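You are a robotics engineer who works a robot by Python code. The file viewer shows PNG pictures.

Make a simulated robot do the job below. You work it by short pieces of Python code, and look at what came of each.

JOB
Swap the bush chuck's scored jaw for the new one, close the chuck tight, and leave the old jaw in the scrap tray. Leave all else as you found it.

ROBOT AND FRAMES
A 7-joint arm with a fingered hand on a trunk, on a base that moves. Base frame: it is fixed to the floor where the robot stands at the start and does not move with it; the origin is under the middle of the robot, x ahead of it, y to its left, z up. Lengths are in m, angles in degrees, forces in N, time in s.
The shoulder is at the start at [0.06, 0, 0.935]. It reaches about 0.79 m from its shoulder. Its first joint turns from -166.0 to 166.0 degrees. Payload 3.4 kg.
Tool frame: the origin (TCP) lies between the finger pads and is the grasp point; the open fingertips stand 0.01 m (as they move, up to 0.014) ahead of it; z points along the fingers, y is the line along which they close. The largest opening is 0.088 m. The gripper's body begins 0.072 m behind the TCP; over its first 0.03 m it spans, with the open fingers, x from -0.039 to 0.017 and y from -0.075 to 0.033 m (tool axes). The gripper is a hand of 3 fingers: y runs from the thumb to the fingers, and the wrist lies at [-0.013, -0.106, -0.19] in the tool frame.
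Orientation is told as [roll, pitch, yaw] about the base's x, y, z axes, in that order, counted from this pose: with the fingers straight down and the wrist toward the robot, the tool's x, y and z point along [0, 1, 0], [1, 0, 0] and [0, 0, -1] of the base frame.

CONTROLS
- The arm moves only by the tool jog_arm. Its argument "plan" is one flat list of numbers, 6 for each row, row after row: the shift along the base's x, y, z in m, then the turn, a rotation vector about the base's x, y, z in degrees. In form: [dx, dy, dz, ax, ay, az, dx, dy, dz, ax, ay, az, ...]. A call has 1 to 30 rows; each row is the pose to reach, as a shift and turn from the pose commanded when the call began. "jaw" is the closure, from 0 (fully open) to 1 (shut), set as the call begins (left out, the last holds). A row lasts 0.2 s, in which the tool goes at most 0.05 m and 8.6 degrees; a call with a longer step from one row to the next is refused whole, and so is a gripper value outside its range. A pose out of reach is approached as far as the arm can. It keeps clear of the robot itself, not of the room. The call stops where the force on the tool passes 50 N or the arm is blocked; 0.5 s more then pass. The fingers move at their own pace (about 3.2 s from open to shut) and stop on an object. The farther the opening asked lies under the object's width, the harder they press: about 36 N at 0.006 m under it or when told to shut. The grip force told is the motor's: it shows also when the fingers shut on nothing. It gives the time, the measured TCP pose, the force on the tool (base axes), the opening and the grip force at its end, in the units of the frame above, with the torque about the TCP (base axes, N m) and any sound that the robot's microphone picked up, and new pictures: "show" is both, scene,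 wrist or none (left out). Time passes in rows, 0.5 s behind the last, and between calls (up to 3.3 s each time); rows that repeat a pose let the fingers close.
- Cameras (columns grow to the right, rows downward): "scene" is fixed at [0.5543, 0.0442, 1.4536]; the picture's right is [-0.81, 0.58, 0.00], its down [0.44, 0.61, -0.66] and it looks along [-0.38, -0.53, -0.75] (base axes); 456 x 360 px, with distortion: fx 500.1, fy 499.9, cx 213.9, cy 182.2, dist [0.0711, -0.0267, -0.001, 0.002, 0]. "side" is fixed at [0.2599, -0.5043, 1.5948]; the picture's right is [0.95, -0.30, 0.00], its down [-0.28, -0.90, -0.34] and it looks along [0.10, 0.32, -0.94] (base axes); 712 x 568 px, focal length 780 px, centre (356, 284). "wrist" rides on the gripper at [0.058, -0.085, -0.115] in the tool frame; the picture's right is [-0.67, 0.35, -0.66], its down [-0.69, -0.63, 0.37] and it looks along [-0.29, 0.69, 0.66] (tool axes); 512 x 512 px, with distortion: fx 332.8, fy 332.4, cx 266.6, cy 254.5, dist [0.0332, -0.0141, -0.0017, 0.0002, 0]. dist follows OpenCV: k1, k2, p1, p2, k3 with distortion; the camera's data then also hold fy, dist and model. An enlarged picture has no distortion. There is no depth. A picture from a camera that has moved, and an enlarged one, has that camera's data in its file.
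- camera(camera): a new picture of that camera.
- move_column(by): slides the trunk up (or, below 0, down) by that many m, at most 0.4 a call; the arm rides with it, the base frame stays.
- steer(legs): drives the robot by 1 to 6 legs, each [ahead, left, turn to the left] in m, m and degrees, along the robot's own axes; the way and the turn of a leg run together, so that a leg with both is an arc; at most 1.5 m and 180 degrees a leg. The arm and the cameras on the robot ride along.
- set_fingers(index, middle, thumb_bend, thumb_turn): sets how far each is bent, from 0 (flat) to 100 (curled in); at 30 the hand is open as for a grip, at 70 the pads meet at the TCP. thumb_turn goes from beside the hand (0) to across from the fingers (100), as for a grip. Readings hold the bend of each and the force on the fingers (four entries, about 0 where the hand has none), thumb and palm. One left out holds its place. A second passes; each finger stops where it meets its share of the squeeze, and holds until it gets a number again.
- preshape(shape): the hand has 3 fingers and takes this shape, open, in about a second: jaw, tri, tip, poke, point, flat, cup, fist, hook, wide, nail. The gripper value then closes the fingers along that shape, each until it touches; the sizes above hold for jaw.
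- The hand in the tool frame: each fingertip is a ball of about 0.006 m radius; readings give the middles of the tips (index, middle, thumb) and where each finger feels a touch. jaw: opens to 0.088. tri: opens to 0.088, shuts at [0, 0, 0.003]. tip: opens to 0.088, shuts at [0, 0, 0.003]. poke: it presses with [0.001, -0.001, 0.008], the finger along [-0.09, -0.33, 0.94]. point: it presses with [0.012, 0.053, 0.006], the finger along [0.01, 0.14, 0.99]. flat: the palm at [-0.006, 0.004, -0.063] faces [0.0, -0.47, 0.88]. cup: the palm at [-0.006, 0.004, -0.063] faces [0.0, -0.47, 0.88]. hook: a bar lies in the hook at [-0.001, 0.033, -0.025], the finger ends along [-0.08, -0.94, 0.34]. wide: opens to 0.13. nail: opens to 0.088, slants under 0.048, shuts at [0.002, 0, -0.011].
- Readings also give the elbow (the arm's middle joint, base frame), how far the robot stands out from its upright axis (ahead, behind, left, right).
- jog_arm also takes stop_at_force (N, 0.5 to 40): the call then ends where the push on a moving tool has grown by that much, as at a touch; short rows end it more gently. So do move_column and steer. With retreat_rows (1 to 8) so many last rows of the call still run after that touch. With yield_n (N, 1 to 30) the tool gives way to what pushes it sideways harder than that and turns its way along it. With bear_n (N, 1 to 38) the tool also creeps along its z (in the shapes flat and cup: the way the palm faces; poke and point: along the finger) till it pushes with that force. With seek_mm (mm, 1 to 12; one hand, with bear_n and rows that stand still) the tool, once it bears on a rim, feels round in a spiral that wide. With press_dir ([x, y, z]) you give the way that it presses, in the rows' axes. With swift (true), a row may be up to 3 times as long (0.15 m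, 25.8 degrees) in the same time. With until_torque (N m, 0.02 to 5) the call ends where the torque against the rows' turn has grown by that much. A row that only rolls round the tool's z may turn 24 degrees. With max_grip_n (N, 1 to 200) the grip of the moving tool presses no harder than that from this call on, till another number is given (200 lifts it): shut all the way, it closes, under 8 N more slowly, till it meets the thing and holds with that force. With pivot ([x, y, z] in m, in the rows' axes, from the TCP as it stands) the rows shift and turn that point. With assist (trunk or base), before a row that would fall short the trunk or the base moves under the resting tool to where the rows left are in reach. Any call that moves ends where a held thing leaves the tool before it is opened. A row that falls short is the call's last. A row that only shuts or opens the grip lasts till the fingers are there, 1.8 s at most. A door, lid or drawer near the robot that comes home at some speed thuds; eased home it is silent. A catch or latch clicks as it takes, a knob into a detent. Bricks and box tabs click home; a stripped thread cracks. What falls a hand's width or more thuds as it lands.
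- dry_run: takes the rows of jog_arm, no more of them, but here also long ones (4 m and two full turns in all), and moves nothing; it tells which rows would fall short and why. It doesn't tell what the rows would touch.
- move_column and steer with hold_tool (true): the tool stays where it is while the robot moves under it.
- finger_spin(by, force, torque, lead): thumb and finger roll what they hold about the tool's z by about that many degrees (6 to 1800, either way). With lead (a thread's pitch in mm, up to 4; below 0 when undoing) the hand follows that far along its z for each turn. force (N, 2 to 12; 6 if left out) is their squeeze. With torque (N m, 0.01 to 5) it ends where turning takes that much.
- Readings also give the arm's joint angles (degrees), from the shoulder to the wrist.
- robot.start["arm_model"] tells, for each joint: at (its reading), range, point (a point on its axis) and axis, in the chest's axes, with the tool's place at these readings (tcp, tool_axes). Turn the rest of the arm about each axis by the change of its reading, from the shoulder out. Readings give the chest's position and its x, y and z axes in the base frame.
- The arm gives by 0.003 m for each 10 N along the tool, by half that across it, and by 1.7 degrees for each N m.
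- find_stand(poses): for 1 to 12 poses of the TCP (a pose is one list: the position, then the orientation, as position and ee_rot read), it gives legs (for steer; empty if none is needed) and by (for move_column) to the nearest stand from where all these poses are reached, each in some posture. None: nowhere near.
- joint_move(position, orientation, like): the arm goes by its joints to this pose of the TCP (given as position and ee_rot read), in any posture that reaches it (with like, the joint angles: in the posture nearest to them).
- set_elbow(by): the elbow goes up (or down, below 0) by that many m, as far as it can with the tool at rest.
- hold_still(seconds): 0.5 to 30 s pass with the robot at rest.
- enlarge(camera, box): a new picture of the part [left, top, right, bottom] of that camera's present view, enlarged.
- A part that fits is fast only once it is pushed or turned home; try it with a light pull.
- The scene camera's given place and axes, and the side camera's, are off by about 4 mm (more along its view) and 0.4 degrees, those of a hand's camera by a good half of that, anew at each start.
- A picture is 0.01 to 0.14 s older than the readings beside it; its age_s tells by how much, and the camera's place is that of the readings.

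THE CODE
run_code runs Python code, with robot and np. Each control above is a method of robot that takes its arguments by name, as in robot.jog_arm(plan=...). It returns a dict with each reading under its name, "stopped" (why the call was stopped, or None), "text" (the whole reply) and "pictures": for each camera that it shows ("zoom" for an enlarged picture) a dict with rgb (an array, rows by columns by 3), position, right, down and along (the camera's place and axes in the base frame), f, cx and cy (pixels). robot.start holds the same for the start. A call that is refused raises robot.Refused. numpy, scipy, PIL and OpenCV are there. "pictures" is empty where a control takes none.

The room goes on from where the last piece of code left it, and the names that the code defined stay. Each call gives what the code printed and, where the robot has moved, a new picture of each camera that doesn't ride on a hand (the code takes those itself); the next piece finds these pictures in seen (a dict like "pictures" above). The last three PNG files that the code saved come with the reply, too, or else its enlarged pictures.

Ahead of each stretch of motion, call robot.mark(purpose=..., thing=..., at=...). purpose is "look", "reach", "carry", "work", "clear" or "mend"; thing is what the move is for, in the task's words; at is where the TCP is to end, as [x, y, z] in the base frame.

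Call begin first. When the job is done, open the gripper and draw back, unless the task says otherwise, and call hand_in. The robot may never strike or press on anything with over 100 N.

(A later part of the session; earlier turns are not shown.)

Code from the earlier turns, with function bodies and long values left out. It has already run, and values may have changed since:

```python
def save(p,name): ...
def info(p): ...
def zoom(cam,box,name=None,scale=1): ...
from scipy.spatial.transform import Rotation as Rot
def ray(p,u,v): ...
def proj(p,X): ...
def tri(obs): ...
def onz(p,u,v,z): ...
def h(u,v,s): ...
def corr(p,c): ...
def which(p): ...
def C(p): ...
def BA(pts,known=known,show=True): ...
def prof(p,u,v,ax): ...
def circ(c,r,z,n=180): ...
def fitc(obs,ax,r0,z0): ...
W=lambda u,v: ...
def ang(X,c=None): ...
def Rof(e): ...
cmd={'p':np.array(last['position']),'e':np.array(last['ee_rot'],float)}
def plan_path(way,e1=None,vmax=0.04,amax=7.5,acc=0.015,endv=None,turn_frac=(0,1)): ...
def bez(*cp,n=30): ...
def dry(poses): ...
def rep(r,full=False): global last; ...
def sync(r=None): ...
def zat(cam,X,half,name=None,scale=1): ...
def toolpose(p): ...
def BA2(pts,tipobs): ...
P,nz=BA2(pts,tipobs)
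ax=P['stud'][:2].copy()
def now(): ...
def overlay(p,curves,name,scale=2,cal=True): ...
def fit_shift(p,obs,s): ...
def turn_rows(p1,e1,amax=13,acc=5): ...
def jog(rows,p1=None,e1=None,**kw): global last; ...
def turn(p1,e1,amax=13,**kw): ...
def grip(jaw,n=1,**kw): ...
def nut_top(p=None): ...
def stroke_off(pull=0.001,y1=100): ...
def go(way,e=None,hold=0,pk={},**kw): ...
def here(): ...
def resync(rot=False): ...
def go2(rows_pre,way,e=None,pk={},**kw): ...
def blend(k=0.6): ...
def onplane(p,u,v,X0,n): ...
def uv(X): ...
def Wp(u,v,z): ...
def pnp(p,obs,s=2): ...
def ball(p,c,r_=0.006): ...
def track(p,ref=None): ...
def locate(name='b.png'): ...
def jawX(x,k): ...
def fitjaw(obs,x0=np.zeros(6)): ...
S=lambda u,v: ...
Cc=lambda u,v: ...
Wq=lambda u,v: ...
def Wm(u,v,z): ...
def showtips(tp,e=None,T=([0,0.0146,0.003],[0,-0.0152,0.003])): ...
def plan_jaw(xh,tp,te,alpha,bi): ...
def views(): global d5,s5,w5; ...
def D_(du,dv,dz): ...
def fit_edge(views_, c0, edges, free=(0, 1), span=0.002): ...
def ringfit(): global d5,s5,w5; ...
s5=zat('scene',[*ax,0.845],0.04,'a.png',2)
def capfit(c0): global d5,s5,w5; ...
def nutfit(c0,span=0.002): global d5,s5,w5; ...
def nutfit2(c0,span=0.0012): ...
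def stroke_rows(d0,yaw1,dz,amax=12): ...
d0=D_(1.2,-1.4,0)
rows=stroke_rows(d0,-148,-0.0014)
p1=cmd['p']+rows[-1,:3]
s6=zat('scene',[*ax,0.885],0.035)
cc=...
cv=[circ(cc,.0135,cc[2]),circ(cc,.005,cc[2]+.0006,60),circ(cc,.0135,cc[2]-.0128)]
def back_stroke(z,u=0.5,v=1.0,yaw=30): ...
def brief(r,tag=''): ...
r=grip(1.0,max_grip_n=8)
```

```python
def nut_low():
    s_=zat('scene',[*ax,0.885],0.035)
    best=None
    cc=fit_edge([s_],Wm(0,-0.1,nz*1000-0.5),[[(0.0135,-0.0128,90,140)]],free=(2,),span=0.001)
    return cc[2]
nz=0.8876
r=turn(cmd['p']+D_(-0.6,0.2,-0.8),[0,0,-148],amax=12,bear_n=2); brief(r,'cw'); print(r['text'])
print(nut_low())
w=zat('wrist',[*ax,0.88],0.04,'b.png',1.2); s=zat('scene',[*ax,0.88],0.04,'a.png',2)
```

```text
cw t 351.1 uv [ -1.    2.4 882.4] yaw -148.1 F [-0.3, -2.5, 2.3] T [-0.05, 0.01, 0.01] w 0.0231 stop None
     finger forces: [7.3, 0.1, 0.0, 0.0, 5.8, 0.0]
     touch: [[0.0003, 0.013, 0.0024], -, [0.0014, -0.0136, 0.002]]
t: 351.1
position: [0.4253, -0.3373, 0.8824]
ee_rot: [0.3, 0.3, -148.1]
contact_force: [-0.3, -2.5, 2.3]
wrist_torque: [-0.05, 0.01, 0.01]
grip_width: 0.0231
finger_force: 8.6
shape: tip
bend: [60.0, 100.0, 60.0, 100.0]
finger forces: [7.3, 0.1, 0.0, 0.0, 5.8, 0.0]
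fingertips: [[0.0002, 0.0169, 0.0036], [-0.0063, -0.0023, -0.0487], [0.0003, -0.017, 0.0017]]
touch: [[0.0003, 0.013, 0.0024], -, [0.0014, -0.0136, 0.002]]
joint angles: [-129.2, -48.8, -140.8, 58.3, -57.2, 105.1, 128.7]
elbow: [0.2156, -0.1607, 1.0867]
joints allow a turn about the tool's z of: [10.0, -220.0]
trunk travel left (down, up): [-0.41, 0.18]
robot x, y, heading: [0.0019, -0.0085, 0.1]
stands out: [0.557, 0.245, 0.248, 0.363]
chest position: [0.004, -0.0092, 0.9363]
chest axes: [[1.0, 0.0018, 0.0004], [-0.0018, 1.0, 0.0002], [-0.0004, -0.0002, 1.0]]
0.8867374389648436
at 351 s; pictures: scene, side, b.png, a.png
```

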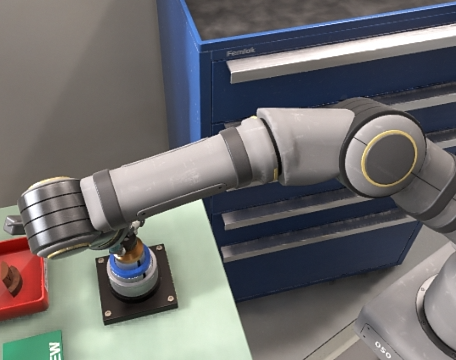

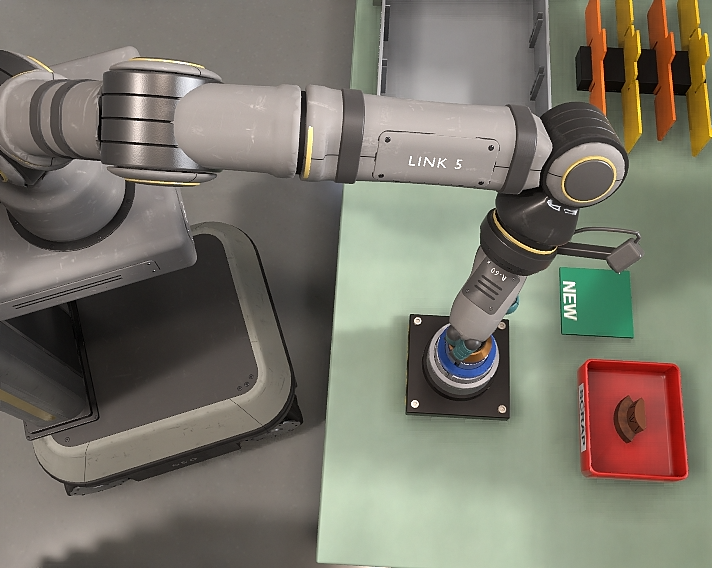

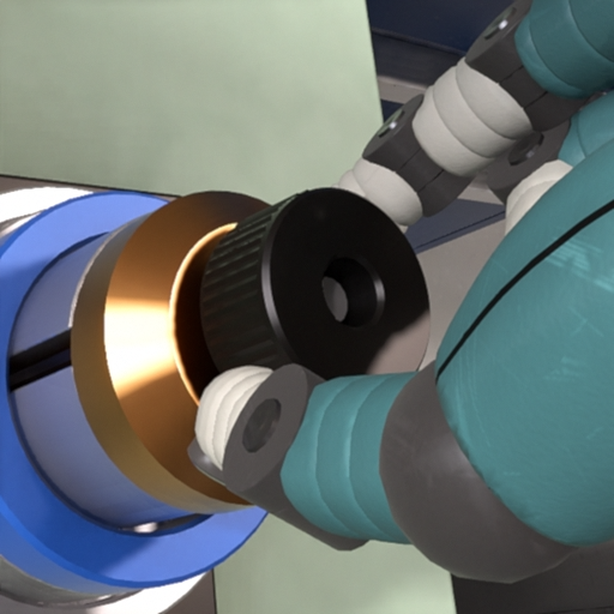

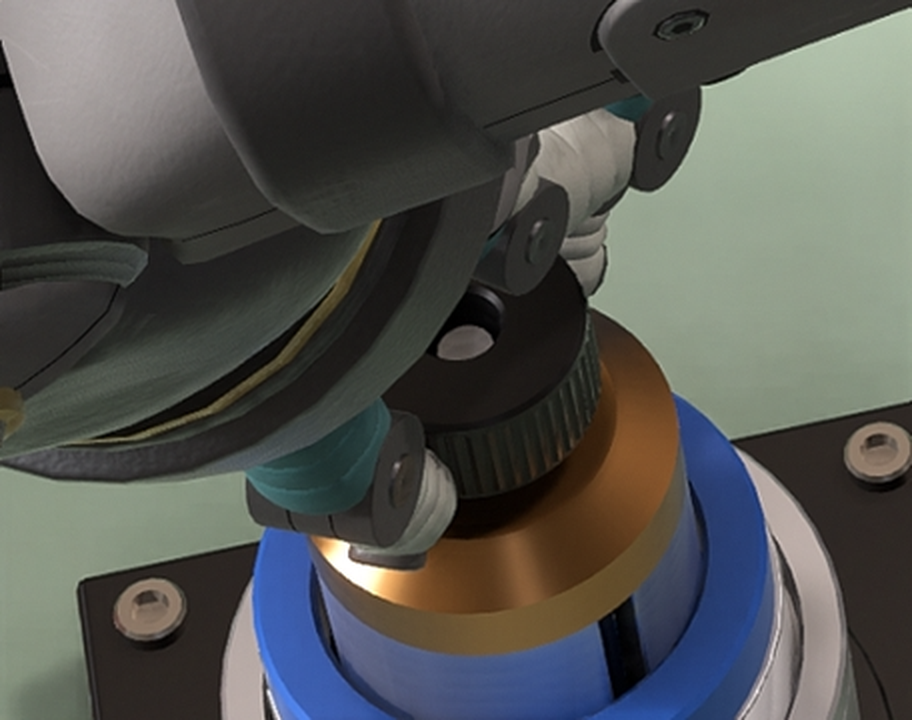

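```python
nz=0.8869
def back(yaw=30,zoff=0.0035):
    global nz
    resync(); cmd['e']=np.array([0,0,cmd['e'][2]],float)
    m=uv(cmd['p'])
    sh=D_(-0.6*(m[0]+0.2)+0.4,-0.6*(m[1]-0.2),0.7*((nz-zoff)*1000-m[2])+0.8)
    r=turn(cmd['p']+sh,[0,0,yaw],amax=13,jaw=0.56); brief(r,'back')
    t_=nut_top(); print('   nut top',t_); 
    if t_[1]>15: nz=float(t_[0])
    return r
for k in range(3):
    r=back()
    if r['stopped']: break
    r=grip(1.0,max_grip_n=8); brief(r,'grip')
    if not 0.017<r['grip_width']<0.03: break
    r=turn(cmd['p']+D_(-0.5,-0.5,-0.8),[0,0,-148],amax=12,bear_n=1.5); brief(r,'cw')
    nz-=0.00062
    if r['stopped'] or abs(r['wrist_torque'][2])>0.09: break
print(nut_low())
w=zat('wrist',[*ax,0.88],0.04,'b.png',1.2); s=zat('scene',[*ax,0.88],0.04,'a.png',2)
```

```text
back t 354.6 uv [ -1.3   1.  881.1] yaw 29.9 F [-0.5, -0.8, -1.2] T [0.05, 0.0, 0.02] w 0.0392 stop None
     finger forces: [0.0, 0.0, 0.0, 0.0, 0.0, 0.0]
   nut top (np.float64(0.8869499999999992), 23)
grip t 356.4 uv [ -1.3   0.9 881. ] yaw 29.9 F [-0.4, 0.5, 0.5] T [0.03, -0.03, 0.01] w 0.0223 stop None
     finger forces: [7.8, 0.1, 0.0, 0.0, 7.4, 0.0]
     touch: [[-0.0006, 0.0129, 0.0019], -, [0.0, -0.0132, 0.0014]]
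cw t 360.3 uv [ -2.    0.2 880.5] yaw -148.0 F [1.0, -0.1, 1.9] T [-0.03, 0.0, 0.01] w 0.023 stop None
     finger forces: [7.3, 0.1, 0.0, 0.0, 8.2, 0.1]
     touch: [[0.0002, 0.0133, 0.0038], -, [-0.0002, -0.0143, 0.0021]]
back t 363.8 uv [  0.3  -1.9 881.4] yaw 29.8 F [-0.2, 0.0, 0.7] T [-0.01, -0.01, -0.02] w 0.0381 stop None
     finger forces: [0.0, 0.1, 0.0, 0.1, 0.0, 0.1]
   nut top (np.float64(0.8863499999999993), 36)
grip t 366.1 uv [  0.   -1.9 881.3] yaw 29.7 F [2.7, 0.2, -0.1] T [0.04, 0.0, 0.01] w 0.0224 stop None
     finger forces: [8.3, 0.1, 0.0, 0.0, 6.8, 0.0]
     touch: [[-0.0005, 0.0141, 0.0029], -, [0.0003, -0.0121, 0.0014]]
cw t 370.2 uv [ -1.9  -1.1 881.9] yaw -148.1 F [0.1, 4.3, 1.9] T [0.0, 0.01, 0.02] w 0.022 stop None
     finger forces: [6.1, 0.0, 0.0, 0.1, 9.1, 0.0]
     touch: [[-0.0004, 0.0129, 0.0031], -, [0.0012, -0.0138, 0.002]]
back t 375.0 uv [  0.4  -0.7 879.7] yaw 30.0 F [0.3, 0.0, 1.2] T [0.01, 0.02, 0.0] w 0.0381 stop None
     finger forces: [0.0, 0.0, 0.0, 0.0, 0.0, 0.1]
   nut top (np.float64(0.8856999999999994), 30)
grip t 376.8 uv [  0.4  -1.  879.5] yaw 29.9 F [-0.1, 0.8, 0.1] T [0.01, -0.05, 0.02] w 0.0222 stop None
     finger forces: [6.8, 0.1, 0.0, 0.0, 6.7, 0.1]
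     touch: [[0.0004, 0.0135, 0.0027], -, [0.0012, -0.0127, 0.0027]]
cw t 380.6 uv [ -1.1   1.2 878.7] yaw -147.9 F [2.1, 1.9, 2.3] T [-0.01, -0.02, 0.06] w 0.021 stop None
     finger forces: [5.5, 0.0, 0.0, 0.1, 7.8, 0.0]
     touch: [[-0.0004, 0.0125, 0.0032], -, [0.0003, -0.0142, 0.0035]]
0.8849938989257806
at 381 s; pictures: scene, side, b.png, a.png
```

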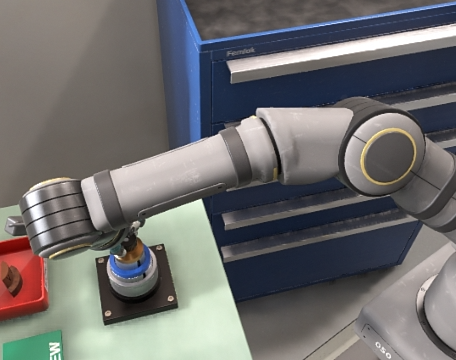

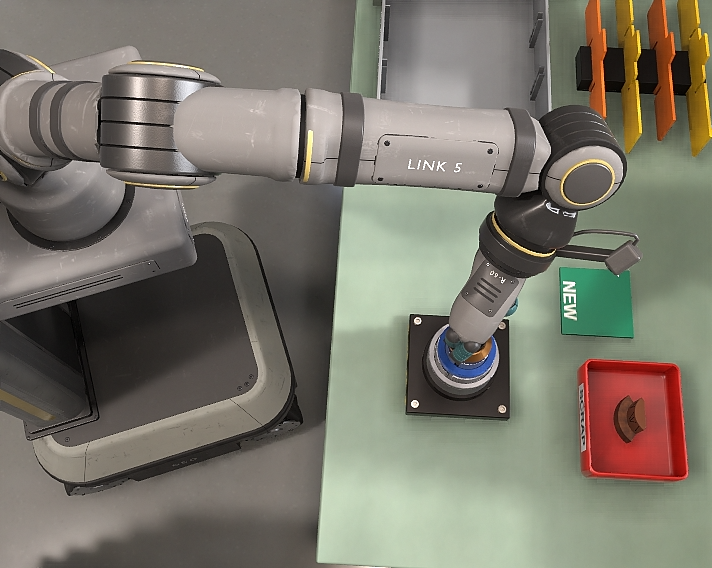

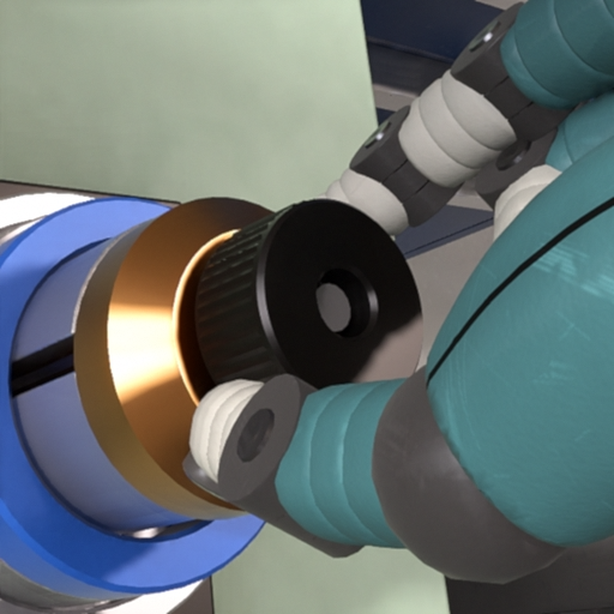

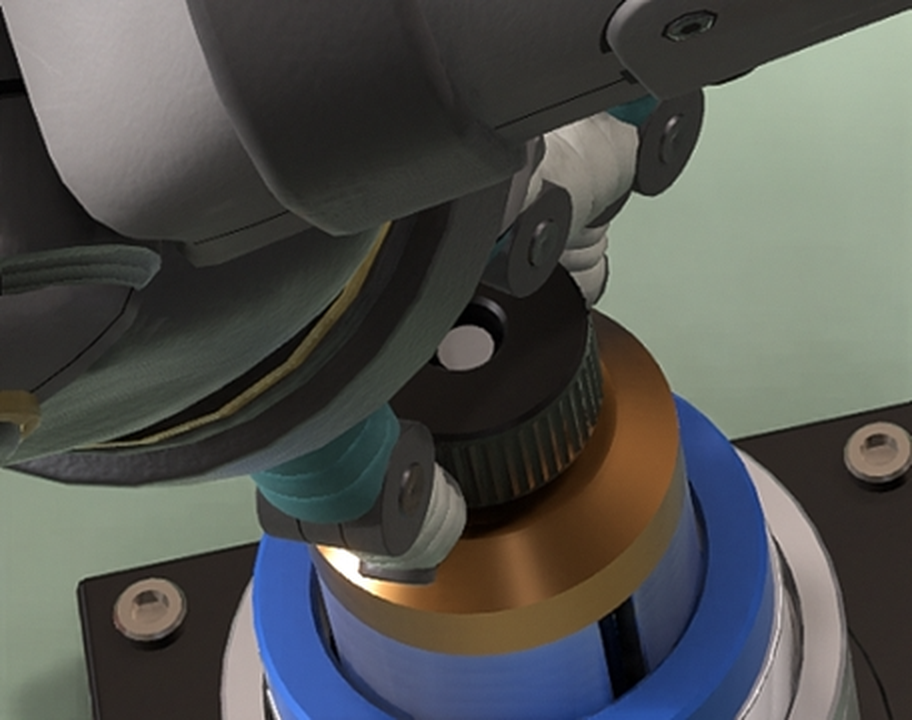

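```python
for k in range(3):
    r=back(zoff=0.002)
    if r['stopped']: break
    r=grip(1.0,max_grip_n=8); brief(r,'grip')
    if not 0.017<r['grip_width']<0.03 or k==2: break
    r=turn(cmd['p']+D_(0,0,-0.8),[0,0,-148],amax=12,bear_n=1.2); brief(r,'cw')
    nz-=0.00062
    if r['stopped'] or abs(r['wrist_torque'][2])>0.09: break
print(nut_low(),nz)
w=zat('wrist',[*ax,0.88],0.04,'b.png',1.2); s=zat('scene',[*ax,0.88],0.04,'a.png',2)
```

```text
back t 384.2 uv [  0.5  -2.6 881.1] yaw 29.9 F [0.6, 0.1, 0.7] T [0.02, 0.02, -0.01] w 0.0378 stop None
     finger forces: [0.1, 0.0, 0.1, 0.1, 0.0, 0.0]
   nut top (np.float64(0.8850999999999994), 42)
grip t 386.0 uv [  1.   -1.9 880.8] yaw 29.7 F [1.9, -0.4, 0.3] T [0.02, -0.01, -0.01] w 0.0211 stop None
     finger forces: [8.1, 0.0, 0.0, 0.0, 6.4, 0.0]
     touch: [[0.0003, 0.0145, 0.0034], -, [0.0008, -0.0118, 0.0023]]
cw t 389.9 uv [ -0.3   0.3 881. ] yaw -147.7 F [-2.5, 6.8, 3.0] T [0.02, -0.03, 0.03] w 0.0221 stop None
     finger forces: [5.9, 0.1, 0.0, 0.0, 8.4, 0.0]
     touch: [[-0.0011, 0.0134, 0.003], -, [-0.0004, -0.0135, 0.0019]]
back t 394.3 uv [  1.8  -1.5 879.4] yaw 29.9 F [-1.5, -0.3, 0.2] T [0.03, 0.0, -0.01] w 0.0398 stop None
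     finger forces: [0.0, 0.0, 0.1, 0.0, 0.0, 0.0]
   nut top (np.float64(0.8844499999999995), 42)
grip t 396.1 uv [  2.1  -1.5 879.3] yaw 29.8 F [1.7, -0.7, -0.2] T [0.0, 0.01, 0.01] w 0.0236 stop None
     finger forces: [3.7, 0.0, 0.0, 0.0, 2.5, 0.0]
     touch: [[0.001, 0.0144, 0.0041], -, [0.0012, -0.0117, 0.0023]]
cw t 399.9 uv [  1.5   0.1 878.3] yaw -147.7 F [-2.6, 6.2, 2.9] T [0.0, 0.01, 0.05] w 0.0237 stop None
     finger forces: [6.1, 0.0, 0.0, 0.1, 7.0, 0.0]
     touch: [[-0.0009, 0.0138, 0.0051], -, [0.0015, -0.0127, 0.0022]]
back t 404.0 uv [ -0.7  -2.2 879.2] yaw 30.2 F [0.1, 0.7, -0.8] T [0.0, 0.03, -0.02] w 0.0391 stop None
     finger forces: [0.1, 0.0, 0.1, 0.1, 0.0, 0.1]
   nut top (np.float64(0.8837999999999996), 39)
grip t 405.8 uv [ -0.8  -2.3 879.1] yaw 30.1 F [0.5, 0.0, -0.3] T [-0.01, -0.01, -0.01] w 0.0226 stop None
     finger forces: [6.6, 0.0, 0.1, 0.0, 6.6, 0.0]
     touch: [[0.0, 0.0155, 0.0032], -, [0.0003, -0.0109, 0.002]]
0.8834762475585934 0.8837999999999996
at 406 s; pictures: scene, side, b.png, a.png
```

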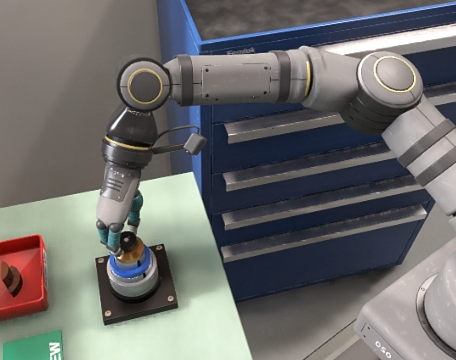

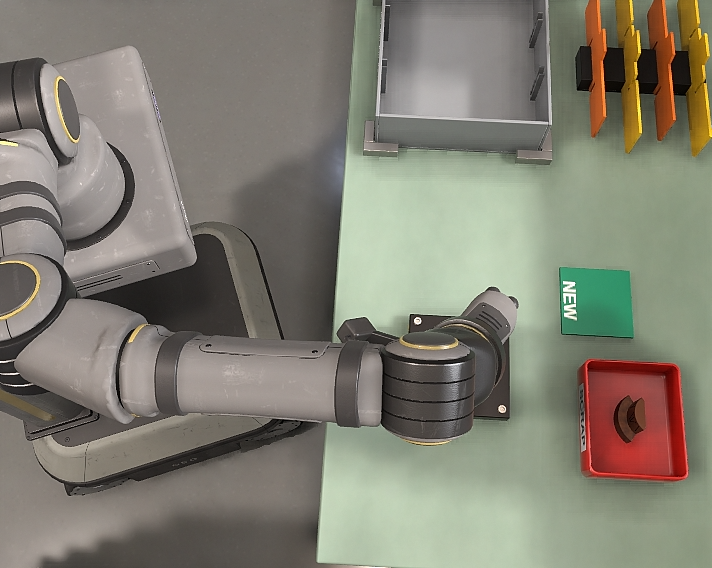

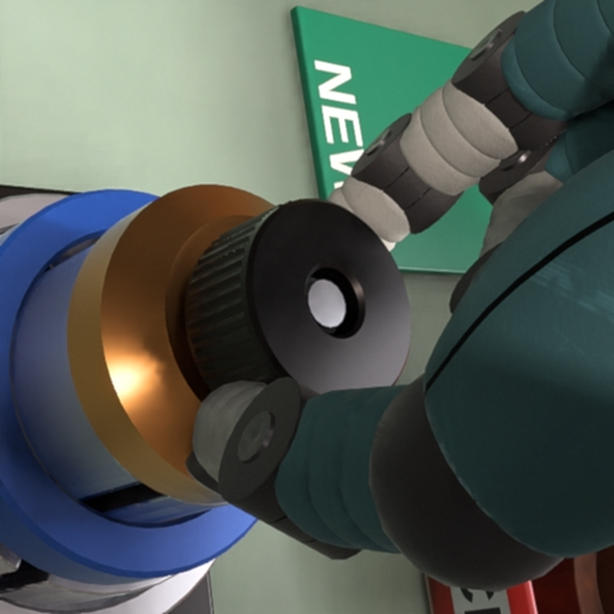

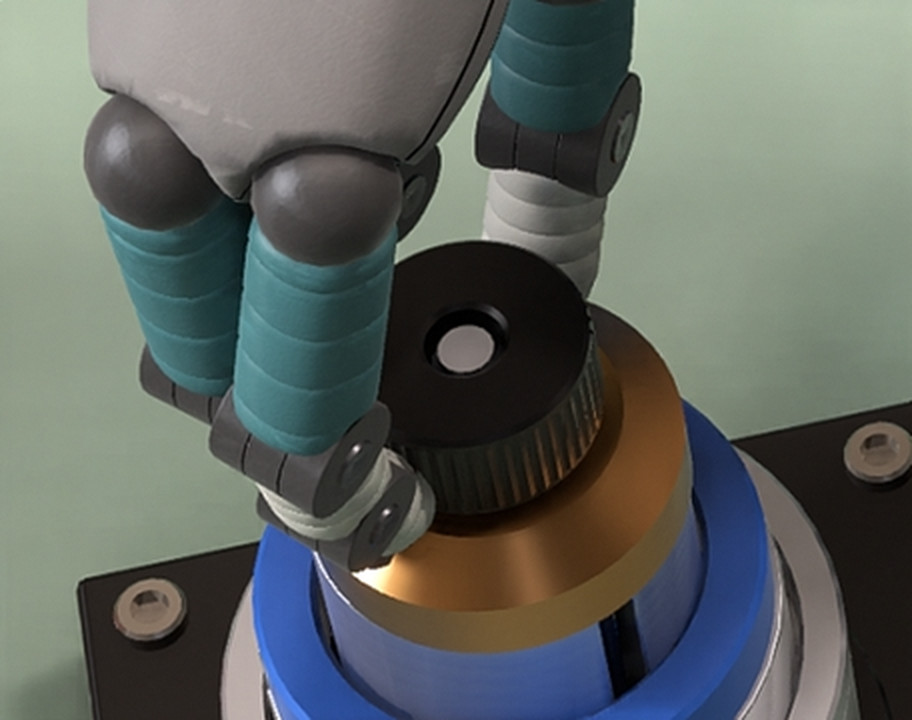

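```python
s7=zat('scene',[*ax,0.885],0.035)
from PIL import Image
Image.fromarray(np.hstack([s6['rgb'],s7['rgb']])).resize((1824,720),Image.LANCZOS).save('a.png')
s8=zat('scene',[*ax,0.85],0.05,'b.png',2.5)
w=zat('wrist',[*ax,0.85],0.06,'c.png',2)
```

```text
at 406 s; pictures: a.png, b.png, c.png
```

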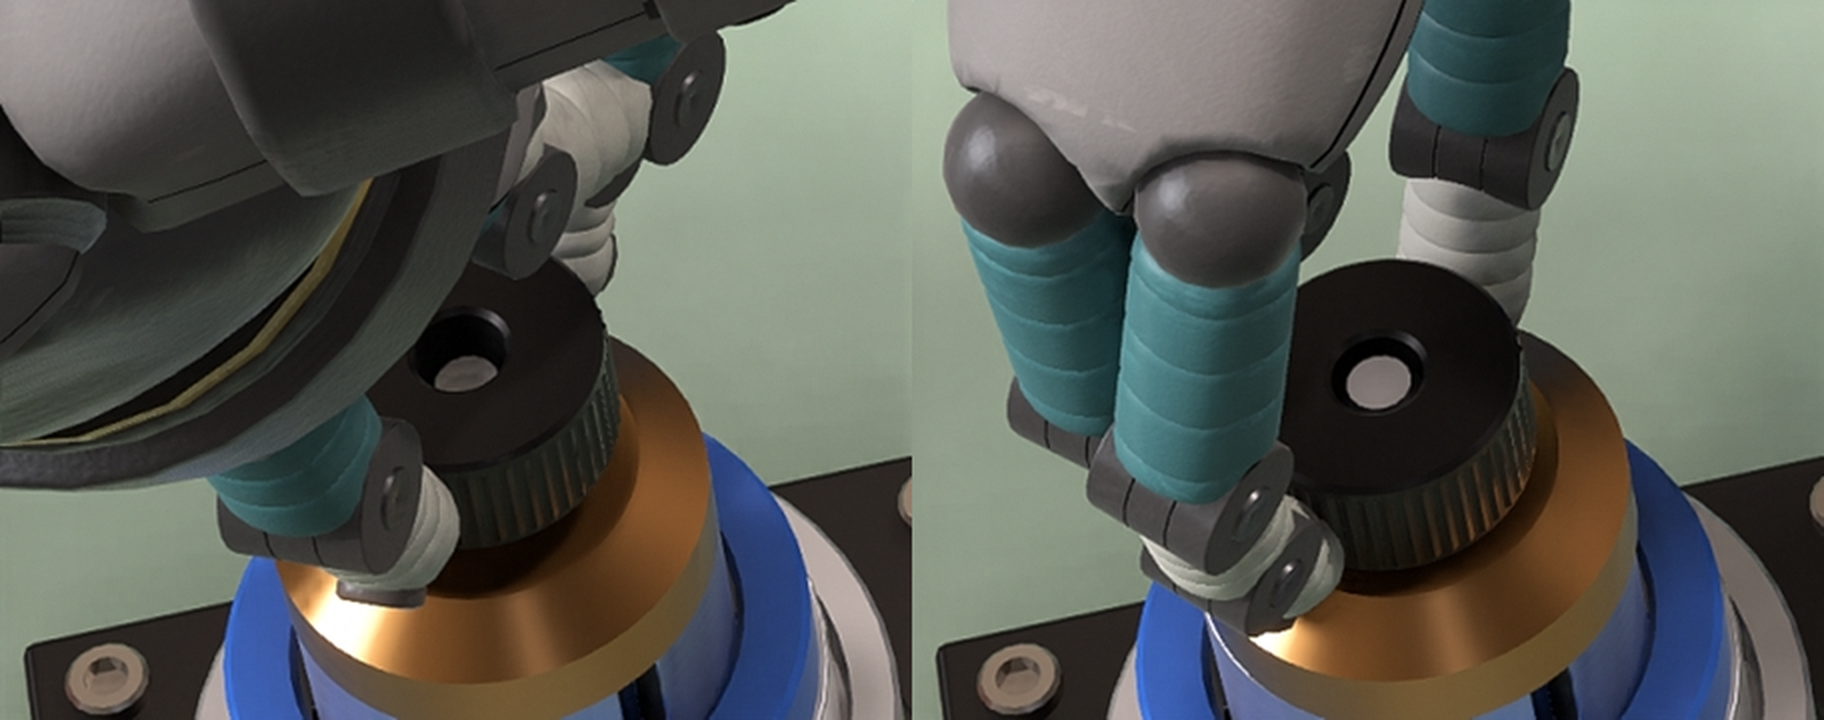

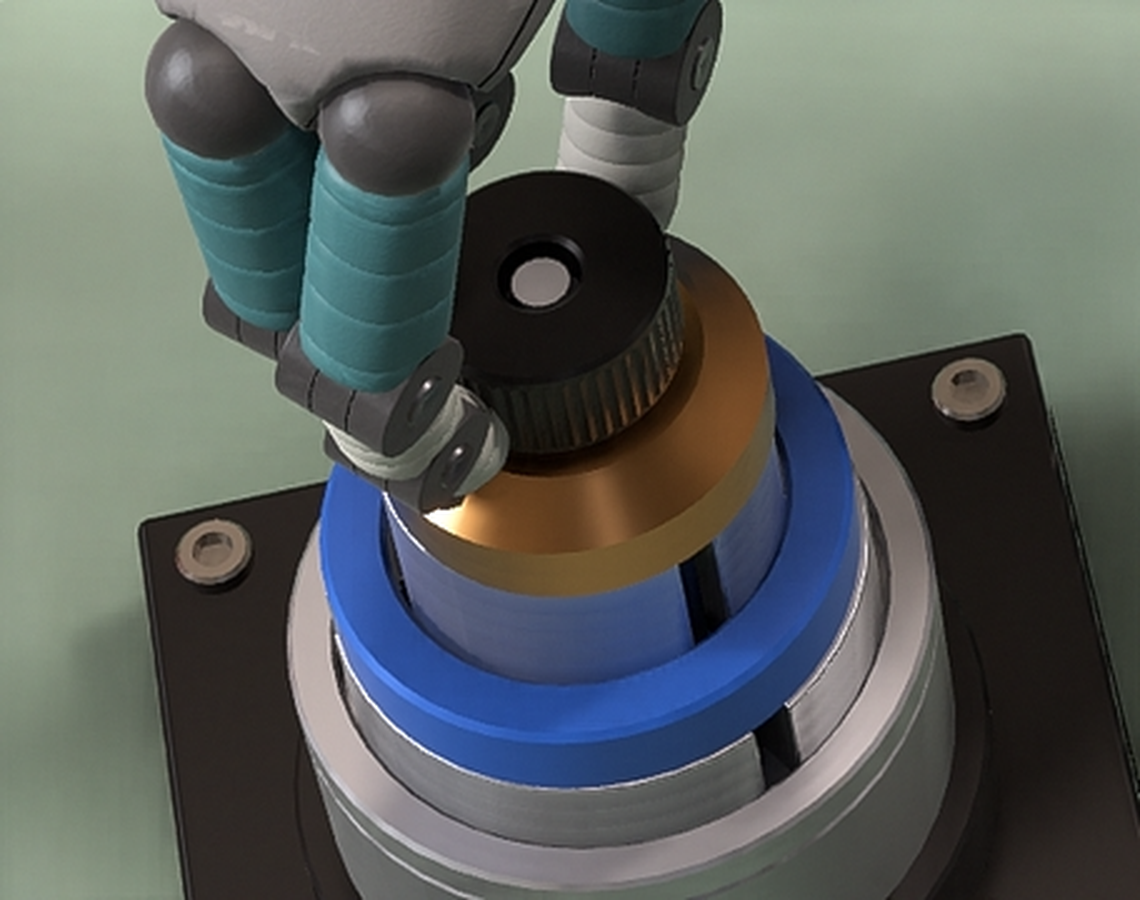

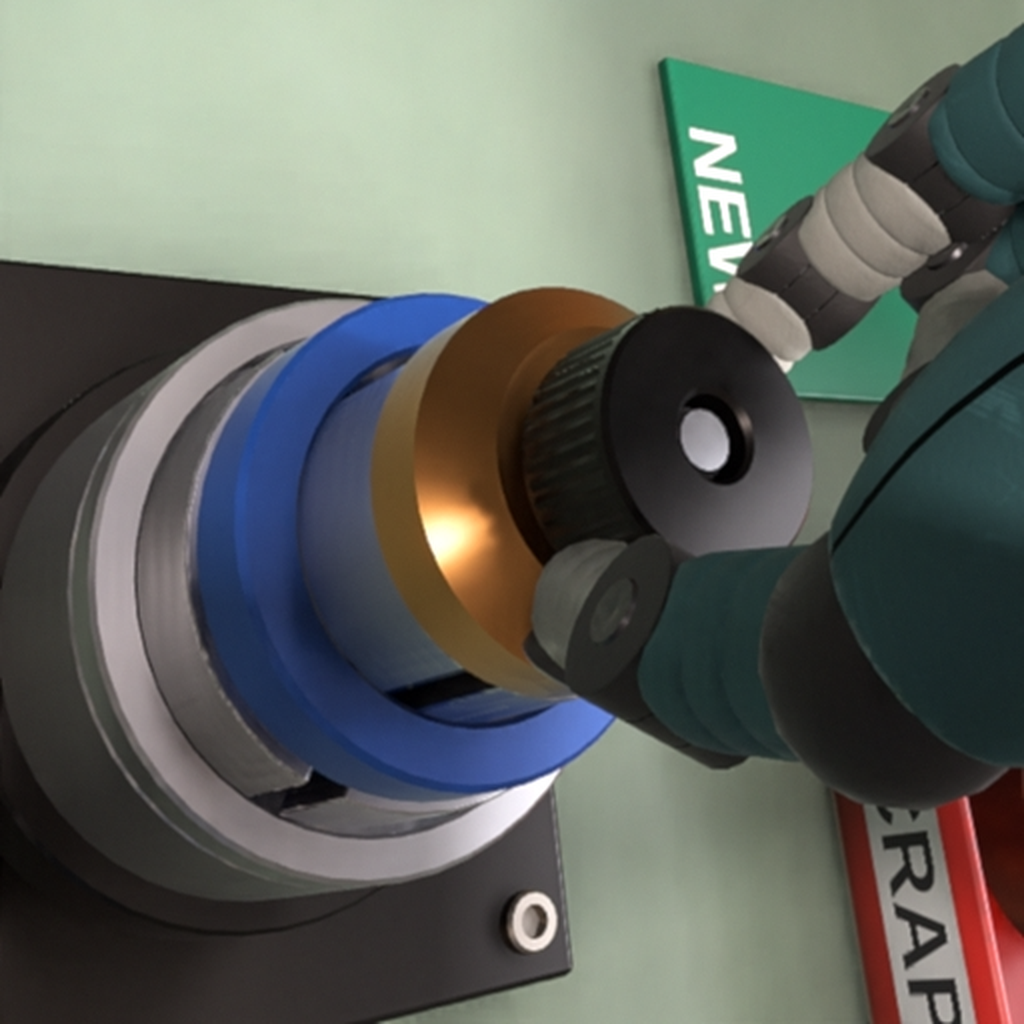

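```python
r=turn(cmd['p']+D_(0,2.0,-0.3),[0,0,-148],amax=11,until_torque=0.14,max_grip_n=10,jaw=1.0); brief(r,'cw'); print(r['text'])
nz=0.8836
print(nut_low())
w=zat('wrist',[*ax,0.88],0.04,'b.png',1.2); s=zat('scene',[*ax,0.88],0.04,'a.png',2)
```

```text
cw t 409.9 uv [  0.    2.  877.9] yaw -148.0 F [-3.2, 4.3, 0.3] T [0.0, 0.03, 0.04] w 0.0228 stop None
     finger forces: [8.0, 0.0, 0.0, 0.1, 8.5, 0.1]
     touch: [[0.0008, 0.014, 0.003], -, [-0.0005, -0.0119, 0.0019]]
t: 409.9
position: [0.4261, -0.3381, 0.8779]
ee_rot: [0.1, 0.4, -148.0]
contact_force: [-3.2, 4.3, 0.3]
wrist_torque: [0.0, 0.03, 0.04]
grip_width: 0.0228
finger_force: 10.2
shape: tip
bend: [59.0, 100.0, 60.0, 100.0]
finger forces: [8.0, 0.0, 0.0, 0.1, 8.5, 0.1]
fingertips: [[0.0003, 0.0172, 0.003], [-0.0064, -0.0022, -0.0497], [-0.0003, -0.0162, 0.0022]]
touch: [[0.0008, 0.014, 0.003], -, [-0.0005, -0.0119, 0.0019]]
joint angles: [-125.8, -51.4, -133.2, 58.5, -62.5, 107.1, 130.2]
elbow: [0.2156, -0.1684, 1.0837]
joints allow a turn about the tool's z of: [10.0, -220.0]
trunk travel left (down, up): [-0.411, 0.179]
robot x, y, heading: [0.0019, -0.0085, 0.1]
stands out: [0.557, 0.245, 0.248, 0.363]
chest position: [0.0026, -0.0087, 0.9373]
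chest axes: [[1.0, 0.0018, 0.0003], [-0.0018, 1.0, -0.0004], [-0.0003, 0.0004, 1.0]]
0.885862393798828
at 410 s; pictures: scene, side, b.png, a.png
```

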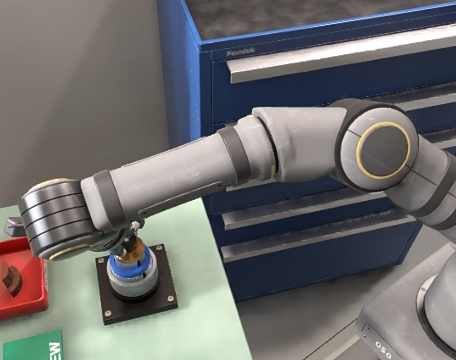

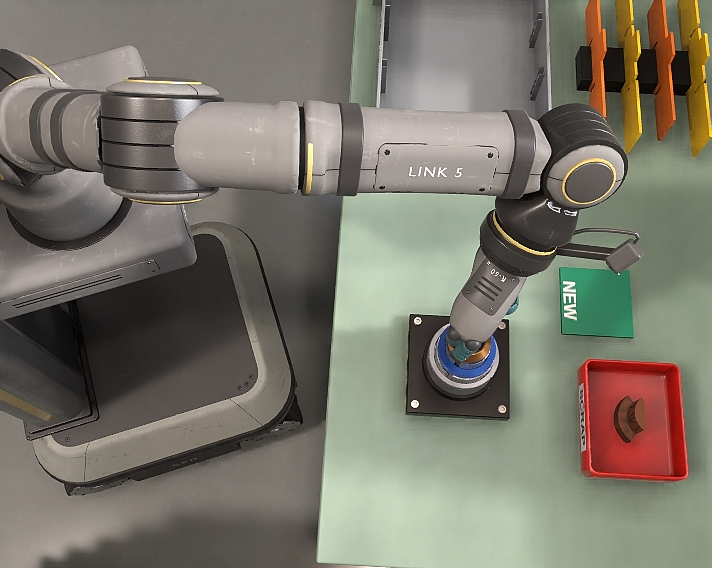

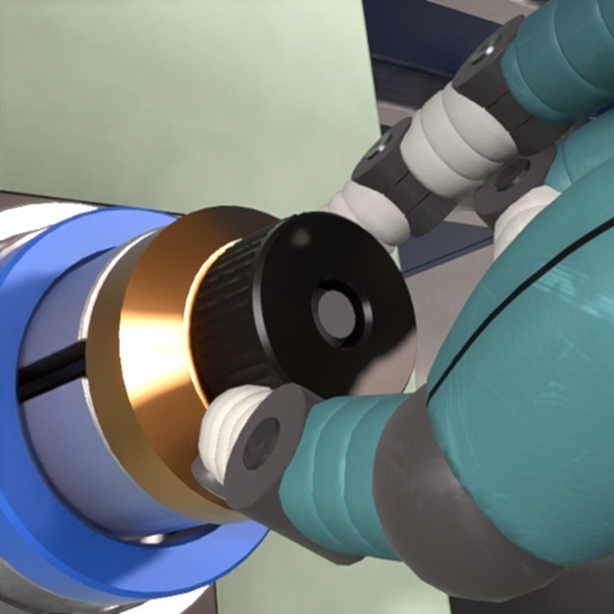

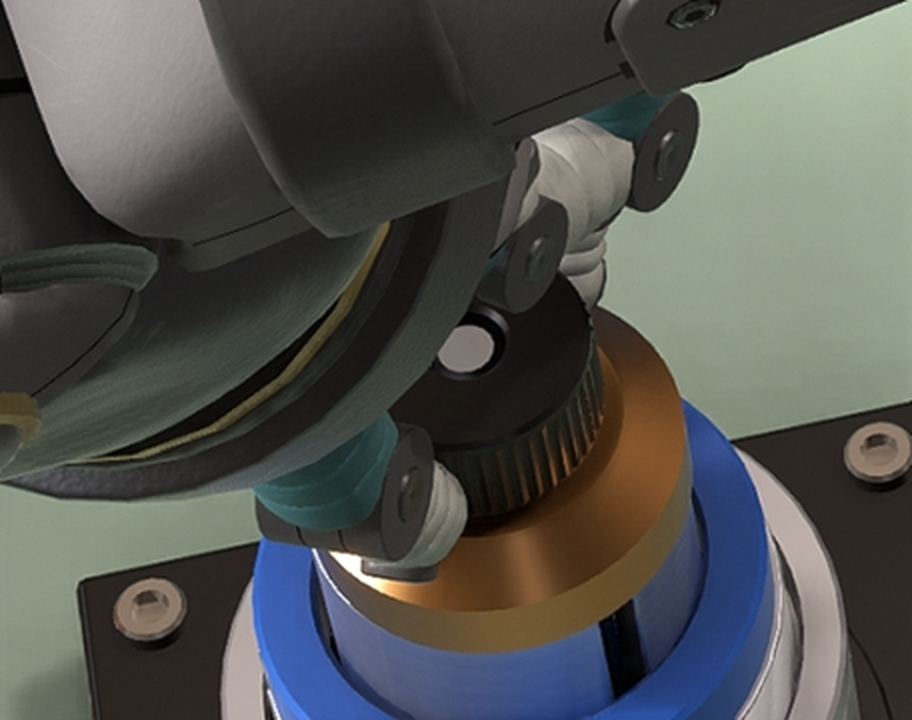

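```python
nz=0.8832
resync(); print(uv(cmd['p']))
robot.mark(purpose='work',thing='tighten the knurled nut of the chuck',at=[float(ax[0]),float(ax[1]),0.8803])
r=turn(cmd['p']+D_(-0.3,-0.3,2.2),[0,0,10],amax=13,jaw=0.56); brief(r,'back')
print(nut_top(), uv(here()[0]))
w=zat('wrist',[*ax,0.88],0.04,'b.png',1.2); s=zat('scene',[*ax,0.88],0.04,'a.png',2)
```

```text
[ -0.4   2.3 878.1]
back t 413.8 uv [  0.2   0.2 881.9] yaw 10.1 F [-0.2, 0.0, -0.9] T [0.01, 0.01, -0.01] w 0.0386 stop None
     finger forces: [0.0, 0.0, 0.0, 0.1, 0.0, 0.1]
(np.float64(0.8831499999999997), 107) [ -0.4   0.2 881.6]
at 414 s; pictures: scene, side, b.png, a.png
```

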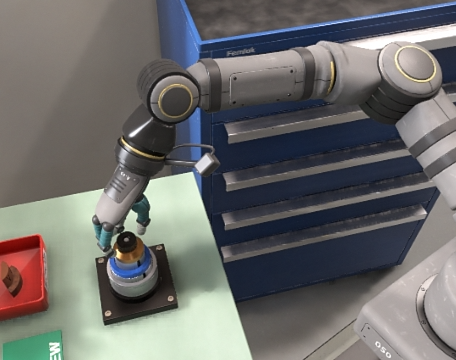

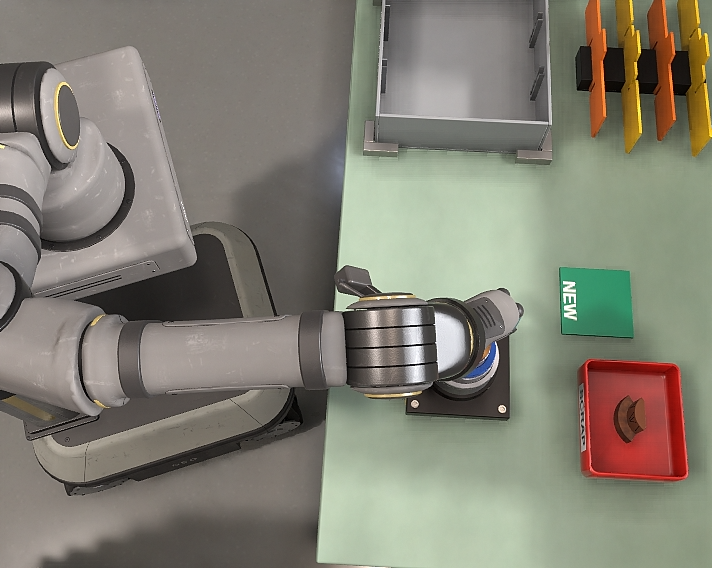

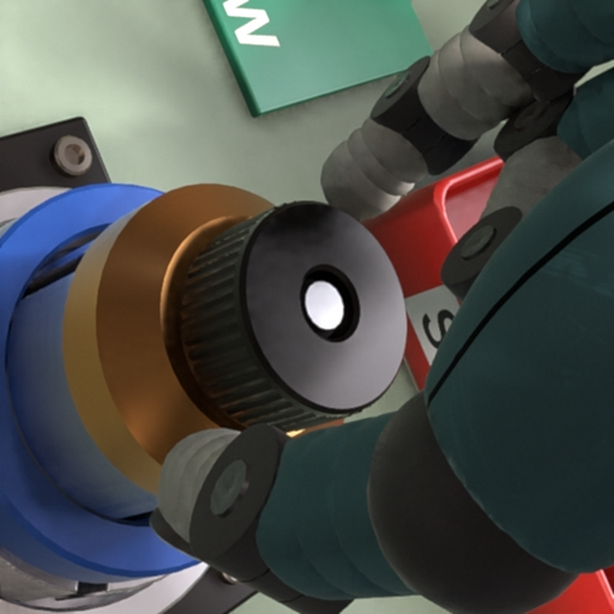

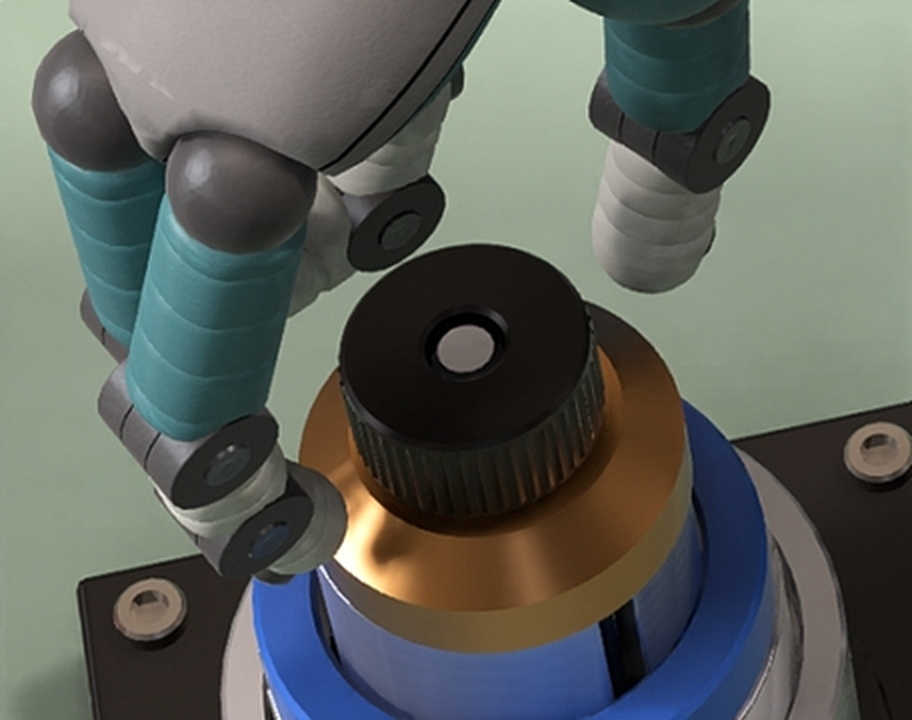

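```python
p1=cmd['p']+D_(0,0,-1.2)
r=jog([np.r_[D_(0,0,-1.2),0,0,0]]*4,p1,None,jaw=1.0,max_grip_n=28); brief(r,'grip'); print(r['finger_force'])
if r['finger_force']<15:
    r=grip(1.0); brief(r,'grip'); print(r['finger_force'])
sA=zat('scene',[*ax,0.877],0.022)
r=turn(cmd['p']+D_(0,0,-0.3),[0,0,-105],amax=4,until_torque=0.3); brief(r,'tight'); print(r['text'])
print(nut_top())
w=zat('wrist',[*ax,0.88],0.04,'b.png',1.2); s=zat('scene',[*ax,0.88],0.04,'a.png',2)
```

```text
grip t 415.1 uv [  1.   -0.5 879.8] yaw 9.9 F [-0.1, -0.5, -0.2] T [0.0, -0.04, -0.02] w 0.0211 stop None
     finger forces: [25.1, 0.1, 0.0, 0.1, 25.6, 0.0]
     touch: [[0.0004, 0.0132, 0.0031], -, [-0.0001, -0.0138, 0.0025]]
27.8
tight t 421.4 uv [ -0.1  -0.  880.4] yaw -104.7 F [-2.8, -0.9, -0.4] T [-0.09, 0.0, 0.18] w 0.0167 stop None
     finger forces: [27.9, 0.0, 0.0, 0.0, 26.9, 0.1]
     touch: [[-0.0004, 0.013, 0.003], -, [-0.002, -0.0129, 0.0021]]
t: 421.4
position: [0.4253, -0.3399, 0.8804]
ee_rot: [0.3, 0.2, -104.7]
contact_force: [-2.8, -0.9, -0.4]
wrist_torque: [-0.09, 0.0, 0.18]
grip_width: 0.0167
finger_force: 28.4
shape: tip
bend: [61.0, 100.0, 60.0, 100.0]
finger forces: [27.9, 0.0, 0.0, 0.0, 26.9, 0.1]
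fingertips: [[0.0008, 0.0148, 0.003], [-0.0072, -0.0028, -0.0493], [-0.0031, -0.017, 0.0012]]
touch: [[-0.0004, 0.013, 0.003], -, [-0.002, -0.0129, 0.0021]]
joint angles: [-107.9, -36.1, -123.3, 88.5, -68.8, 78.2, 104.0]
elbow: [0.1451, -0.1632, 1.135]
joints allow a turn about the tool's z of: [50.0, -180.0]
trunk travel left (down, up): [-0.411, 0.179]
robot x, y, heading: [0.0019, -0.0085, 0.1]
stands out: [0.523, 0.245, 0.248, 0.37]
chest position: [0.0026, -0.0098, 0.9377]
chest axes: [[1.0, 0.0018, 0.0005], [-0.0018, 1.0, 0.0002], [-0.0005, -0.0002, 1.0]]
(np.float64(0.8999999999999978), 0)
at 421 s; pictures: scene, side, b.png, a.png
```

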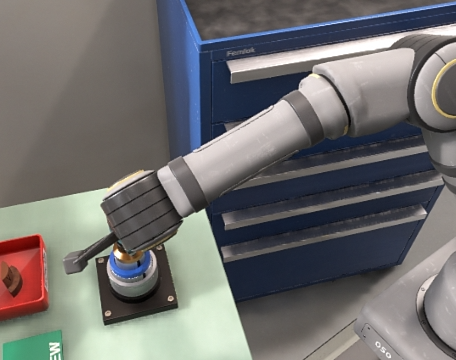

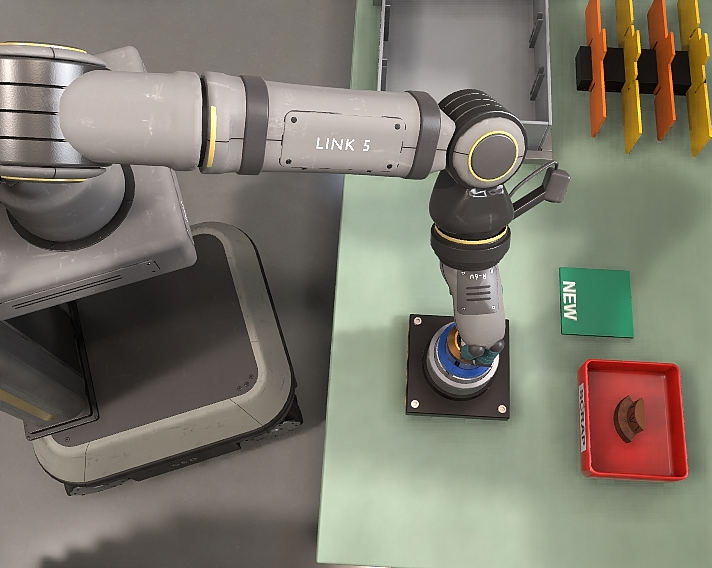

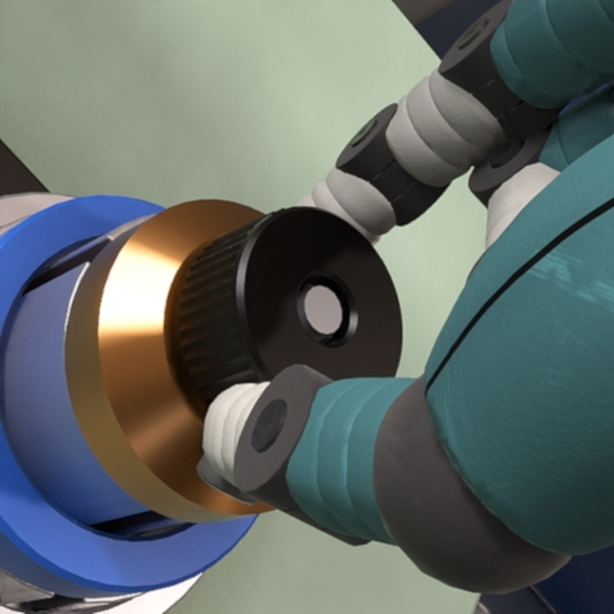

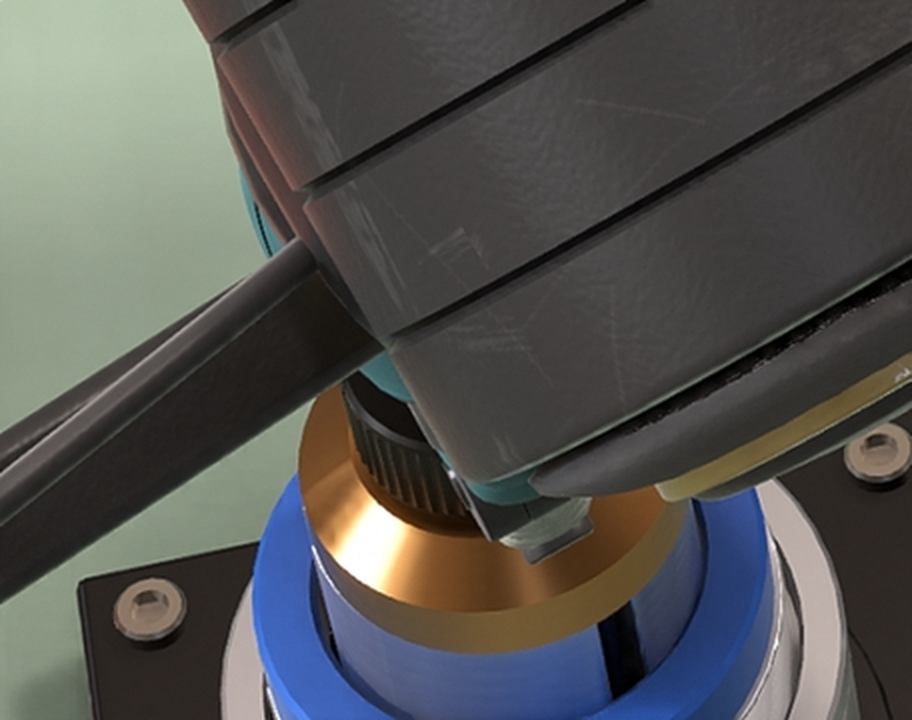

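```python
wA=zat('wrist',[*ax,0.877],0.022); sB=zat('scene',[*ax,0.877],0.022)
r=turn(cmd['p']+D_(-0.2,-0.2,-0.1),[0,0,-146],amax=2,until_torque=0.22); brief(r,'tight'); print(r['text'])
wB=zat('wrist',[*ax,0.877],0.022); sC=zat('scene',[*ax,0.877],0.022)
Image.fromarray(np.hstack([wA['rgb'],wB['rgb']])).resize((1536,768),Image.LANCZOS).save('b.png')
Image.fromarray(np.hstack([sA['rgb'],sB['rgb'],sC['rgb']])).resize((int(456*3*1.4),int(360*1.4)),Image.LANCZOS).save('a.png')
```

```text
tight t 425.9 uv [ -0.3   0.1 880.1] yaw -128.7 F [-2.7, 1.3, 1.2] T [-0.02, 0.05, 0.35] w 0.0167 stop stopped in row 14: the torque grew by the amount asked; the commanded pose is now the measured one
     finger forces: [29.1, 0.1, 0.0, 0.0, 28.5, 0.0]
     touch: [[-0.0003, 0.0128, 0.0032], -, [-0.0001, -0.0146, 0.0021]]
t: 425.9
position: [0.4251, -0.3397, 0.8801]
ee_rot: [0.1, 0.3, -128.7]
contact_force: [-2.7, 1.3, 1.2]
wrist_torque: [-0.02, 0.05, 0.35]
grip_width: 0.0167
finger_force: 28.5
shape: tip
bend: [61.0, 100.0, 60.0, 100.0]
finger forces: [29.1, 0.1, 0.0, 0.0, 28.5, 0.0]
fingertips: [[0.001, 0.0151, 0.003], [-0.0072, -0.0028, -0.0493], [-0.0002, -0.0168, 0.0018]]
touch: [[-0.0003, 0.0128, 0.0032], -, [-0.0001, -0.0146, 0.0021]]
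joint angles: [-117.5, -45.2, -126.6, 73.3, -67.7, 96.4, 119.6]
elbow: [0.1794, -0.1726, 1.1032]
joints allow a turn about the tool's z of: [30.0, -200.0]
trunk travel left (down, up): [-0.41, 0.18]
robot x, y, heading: [0.0019, -0.0085, 0.1]
stands out: [0.55, 0.245, 0.248, 0.367]
chest position: [0.0026, -0.0096, 0.9379]
chest axes: [[1.0, 0.0018, 0.0005], [-0.0018, 1.0, 0.0], [-0.0005, 0.0, 1.0]]
stopped in row 14: the torque grew by the amount asked; the commanded pose is now the measured one
at 426 s; pictures: scene, side, b.png, a.png
```

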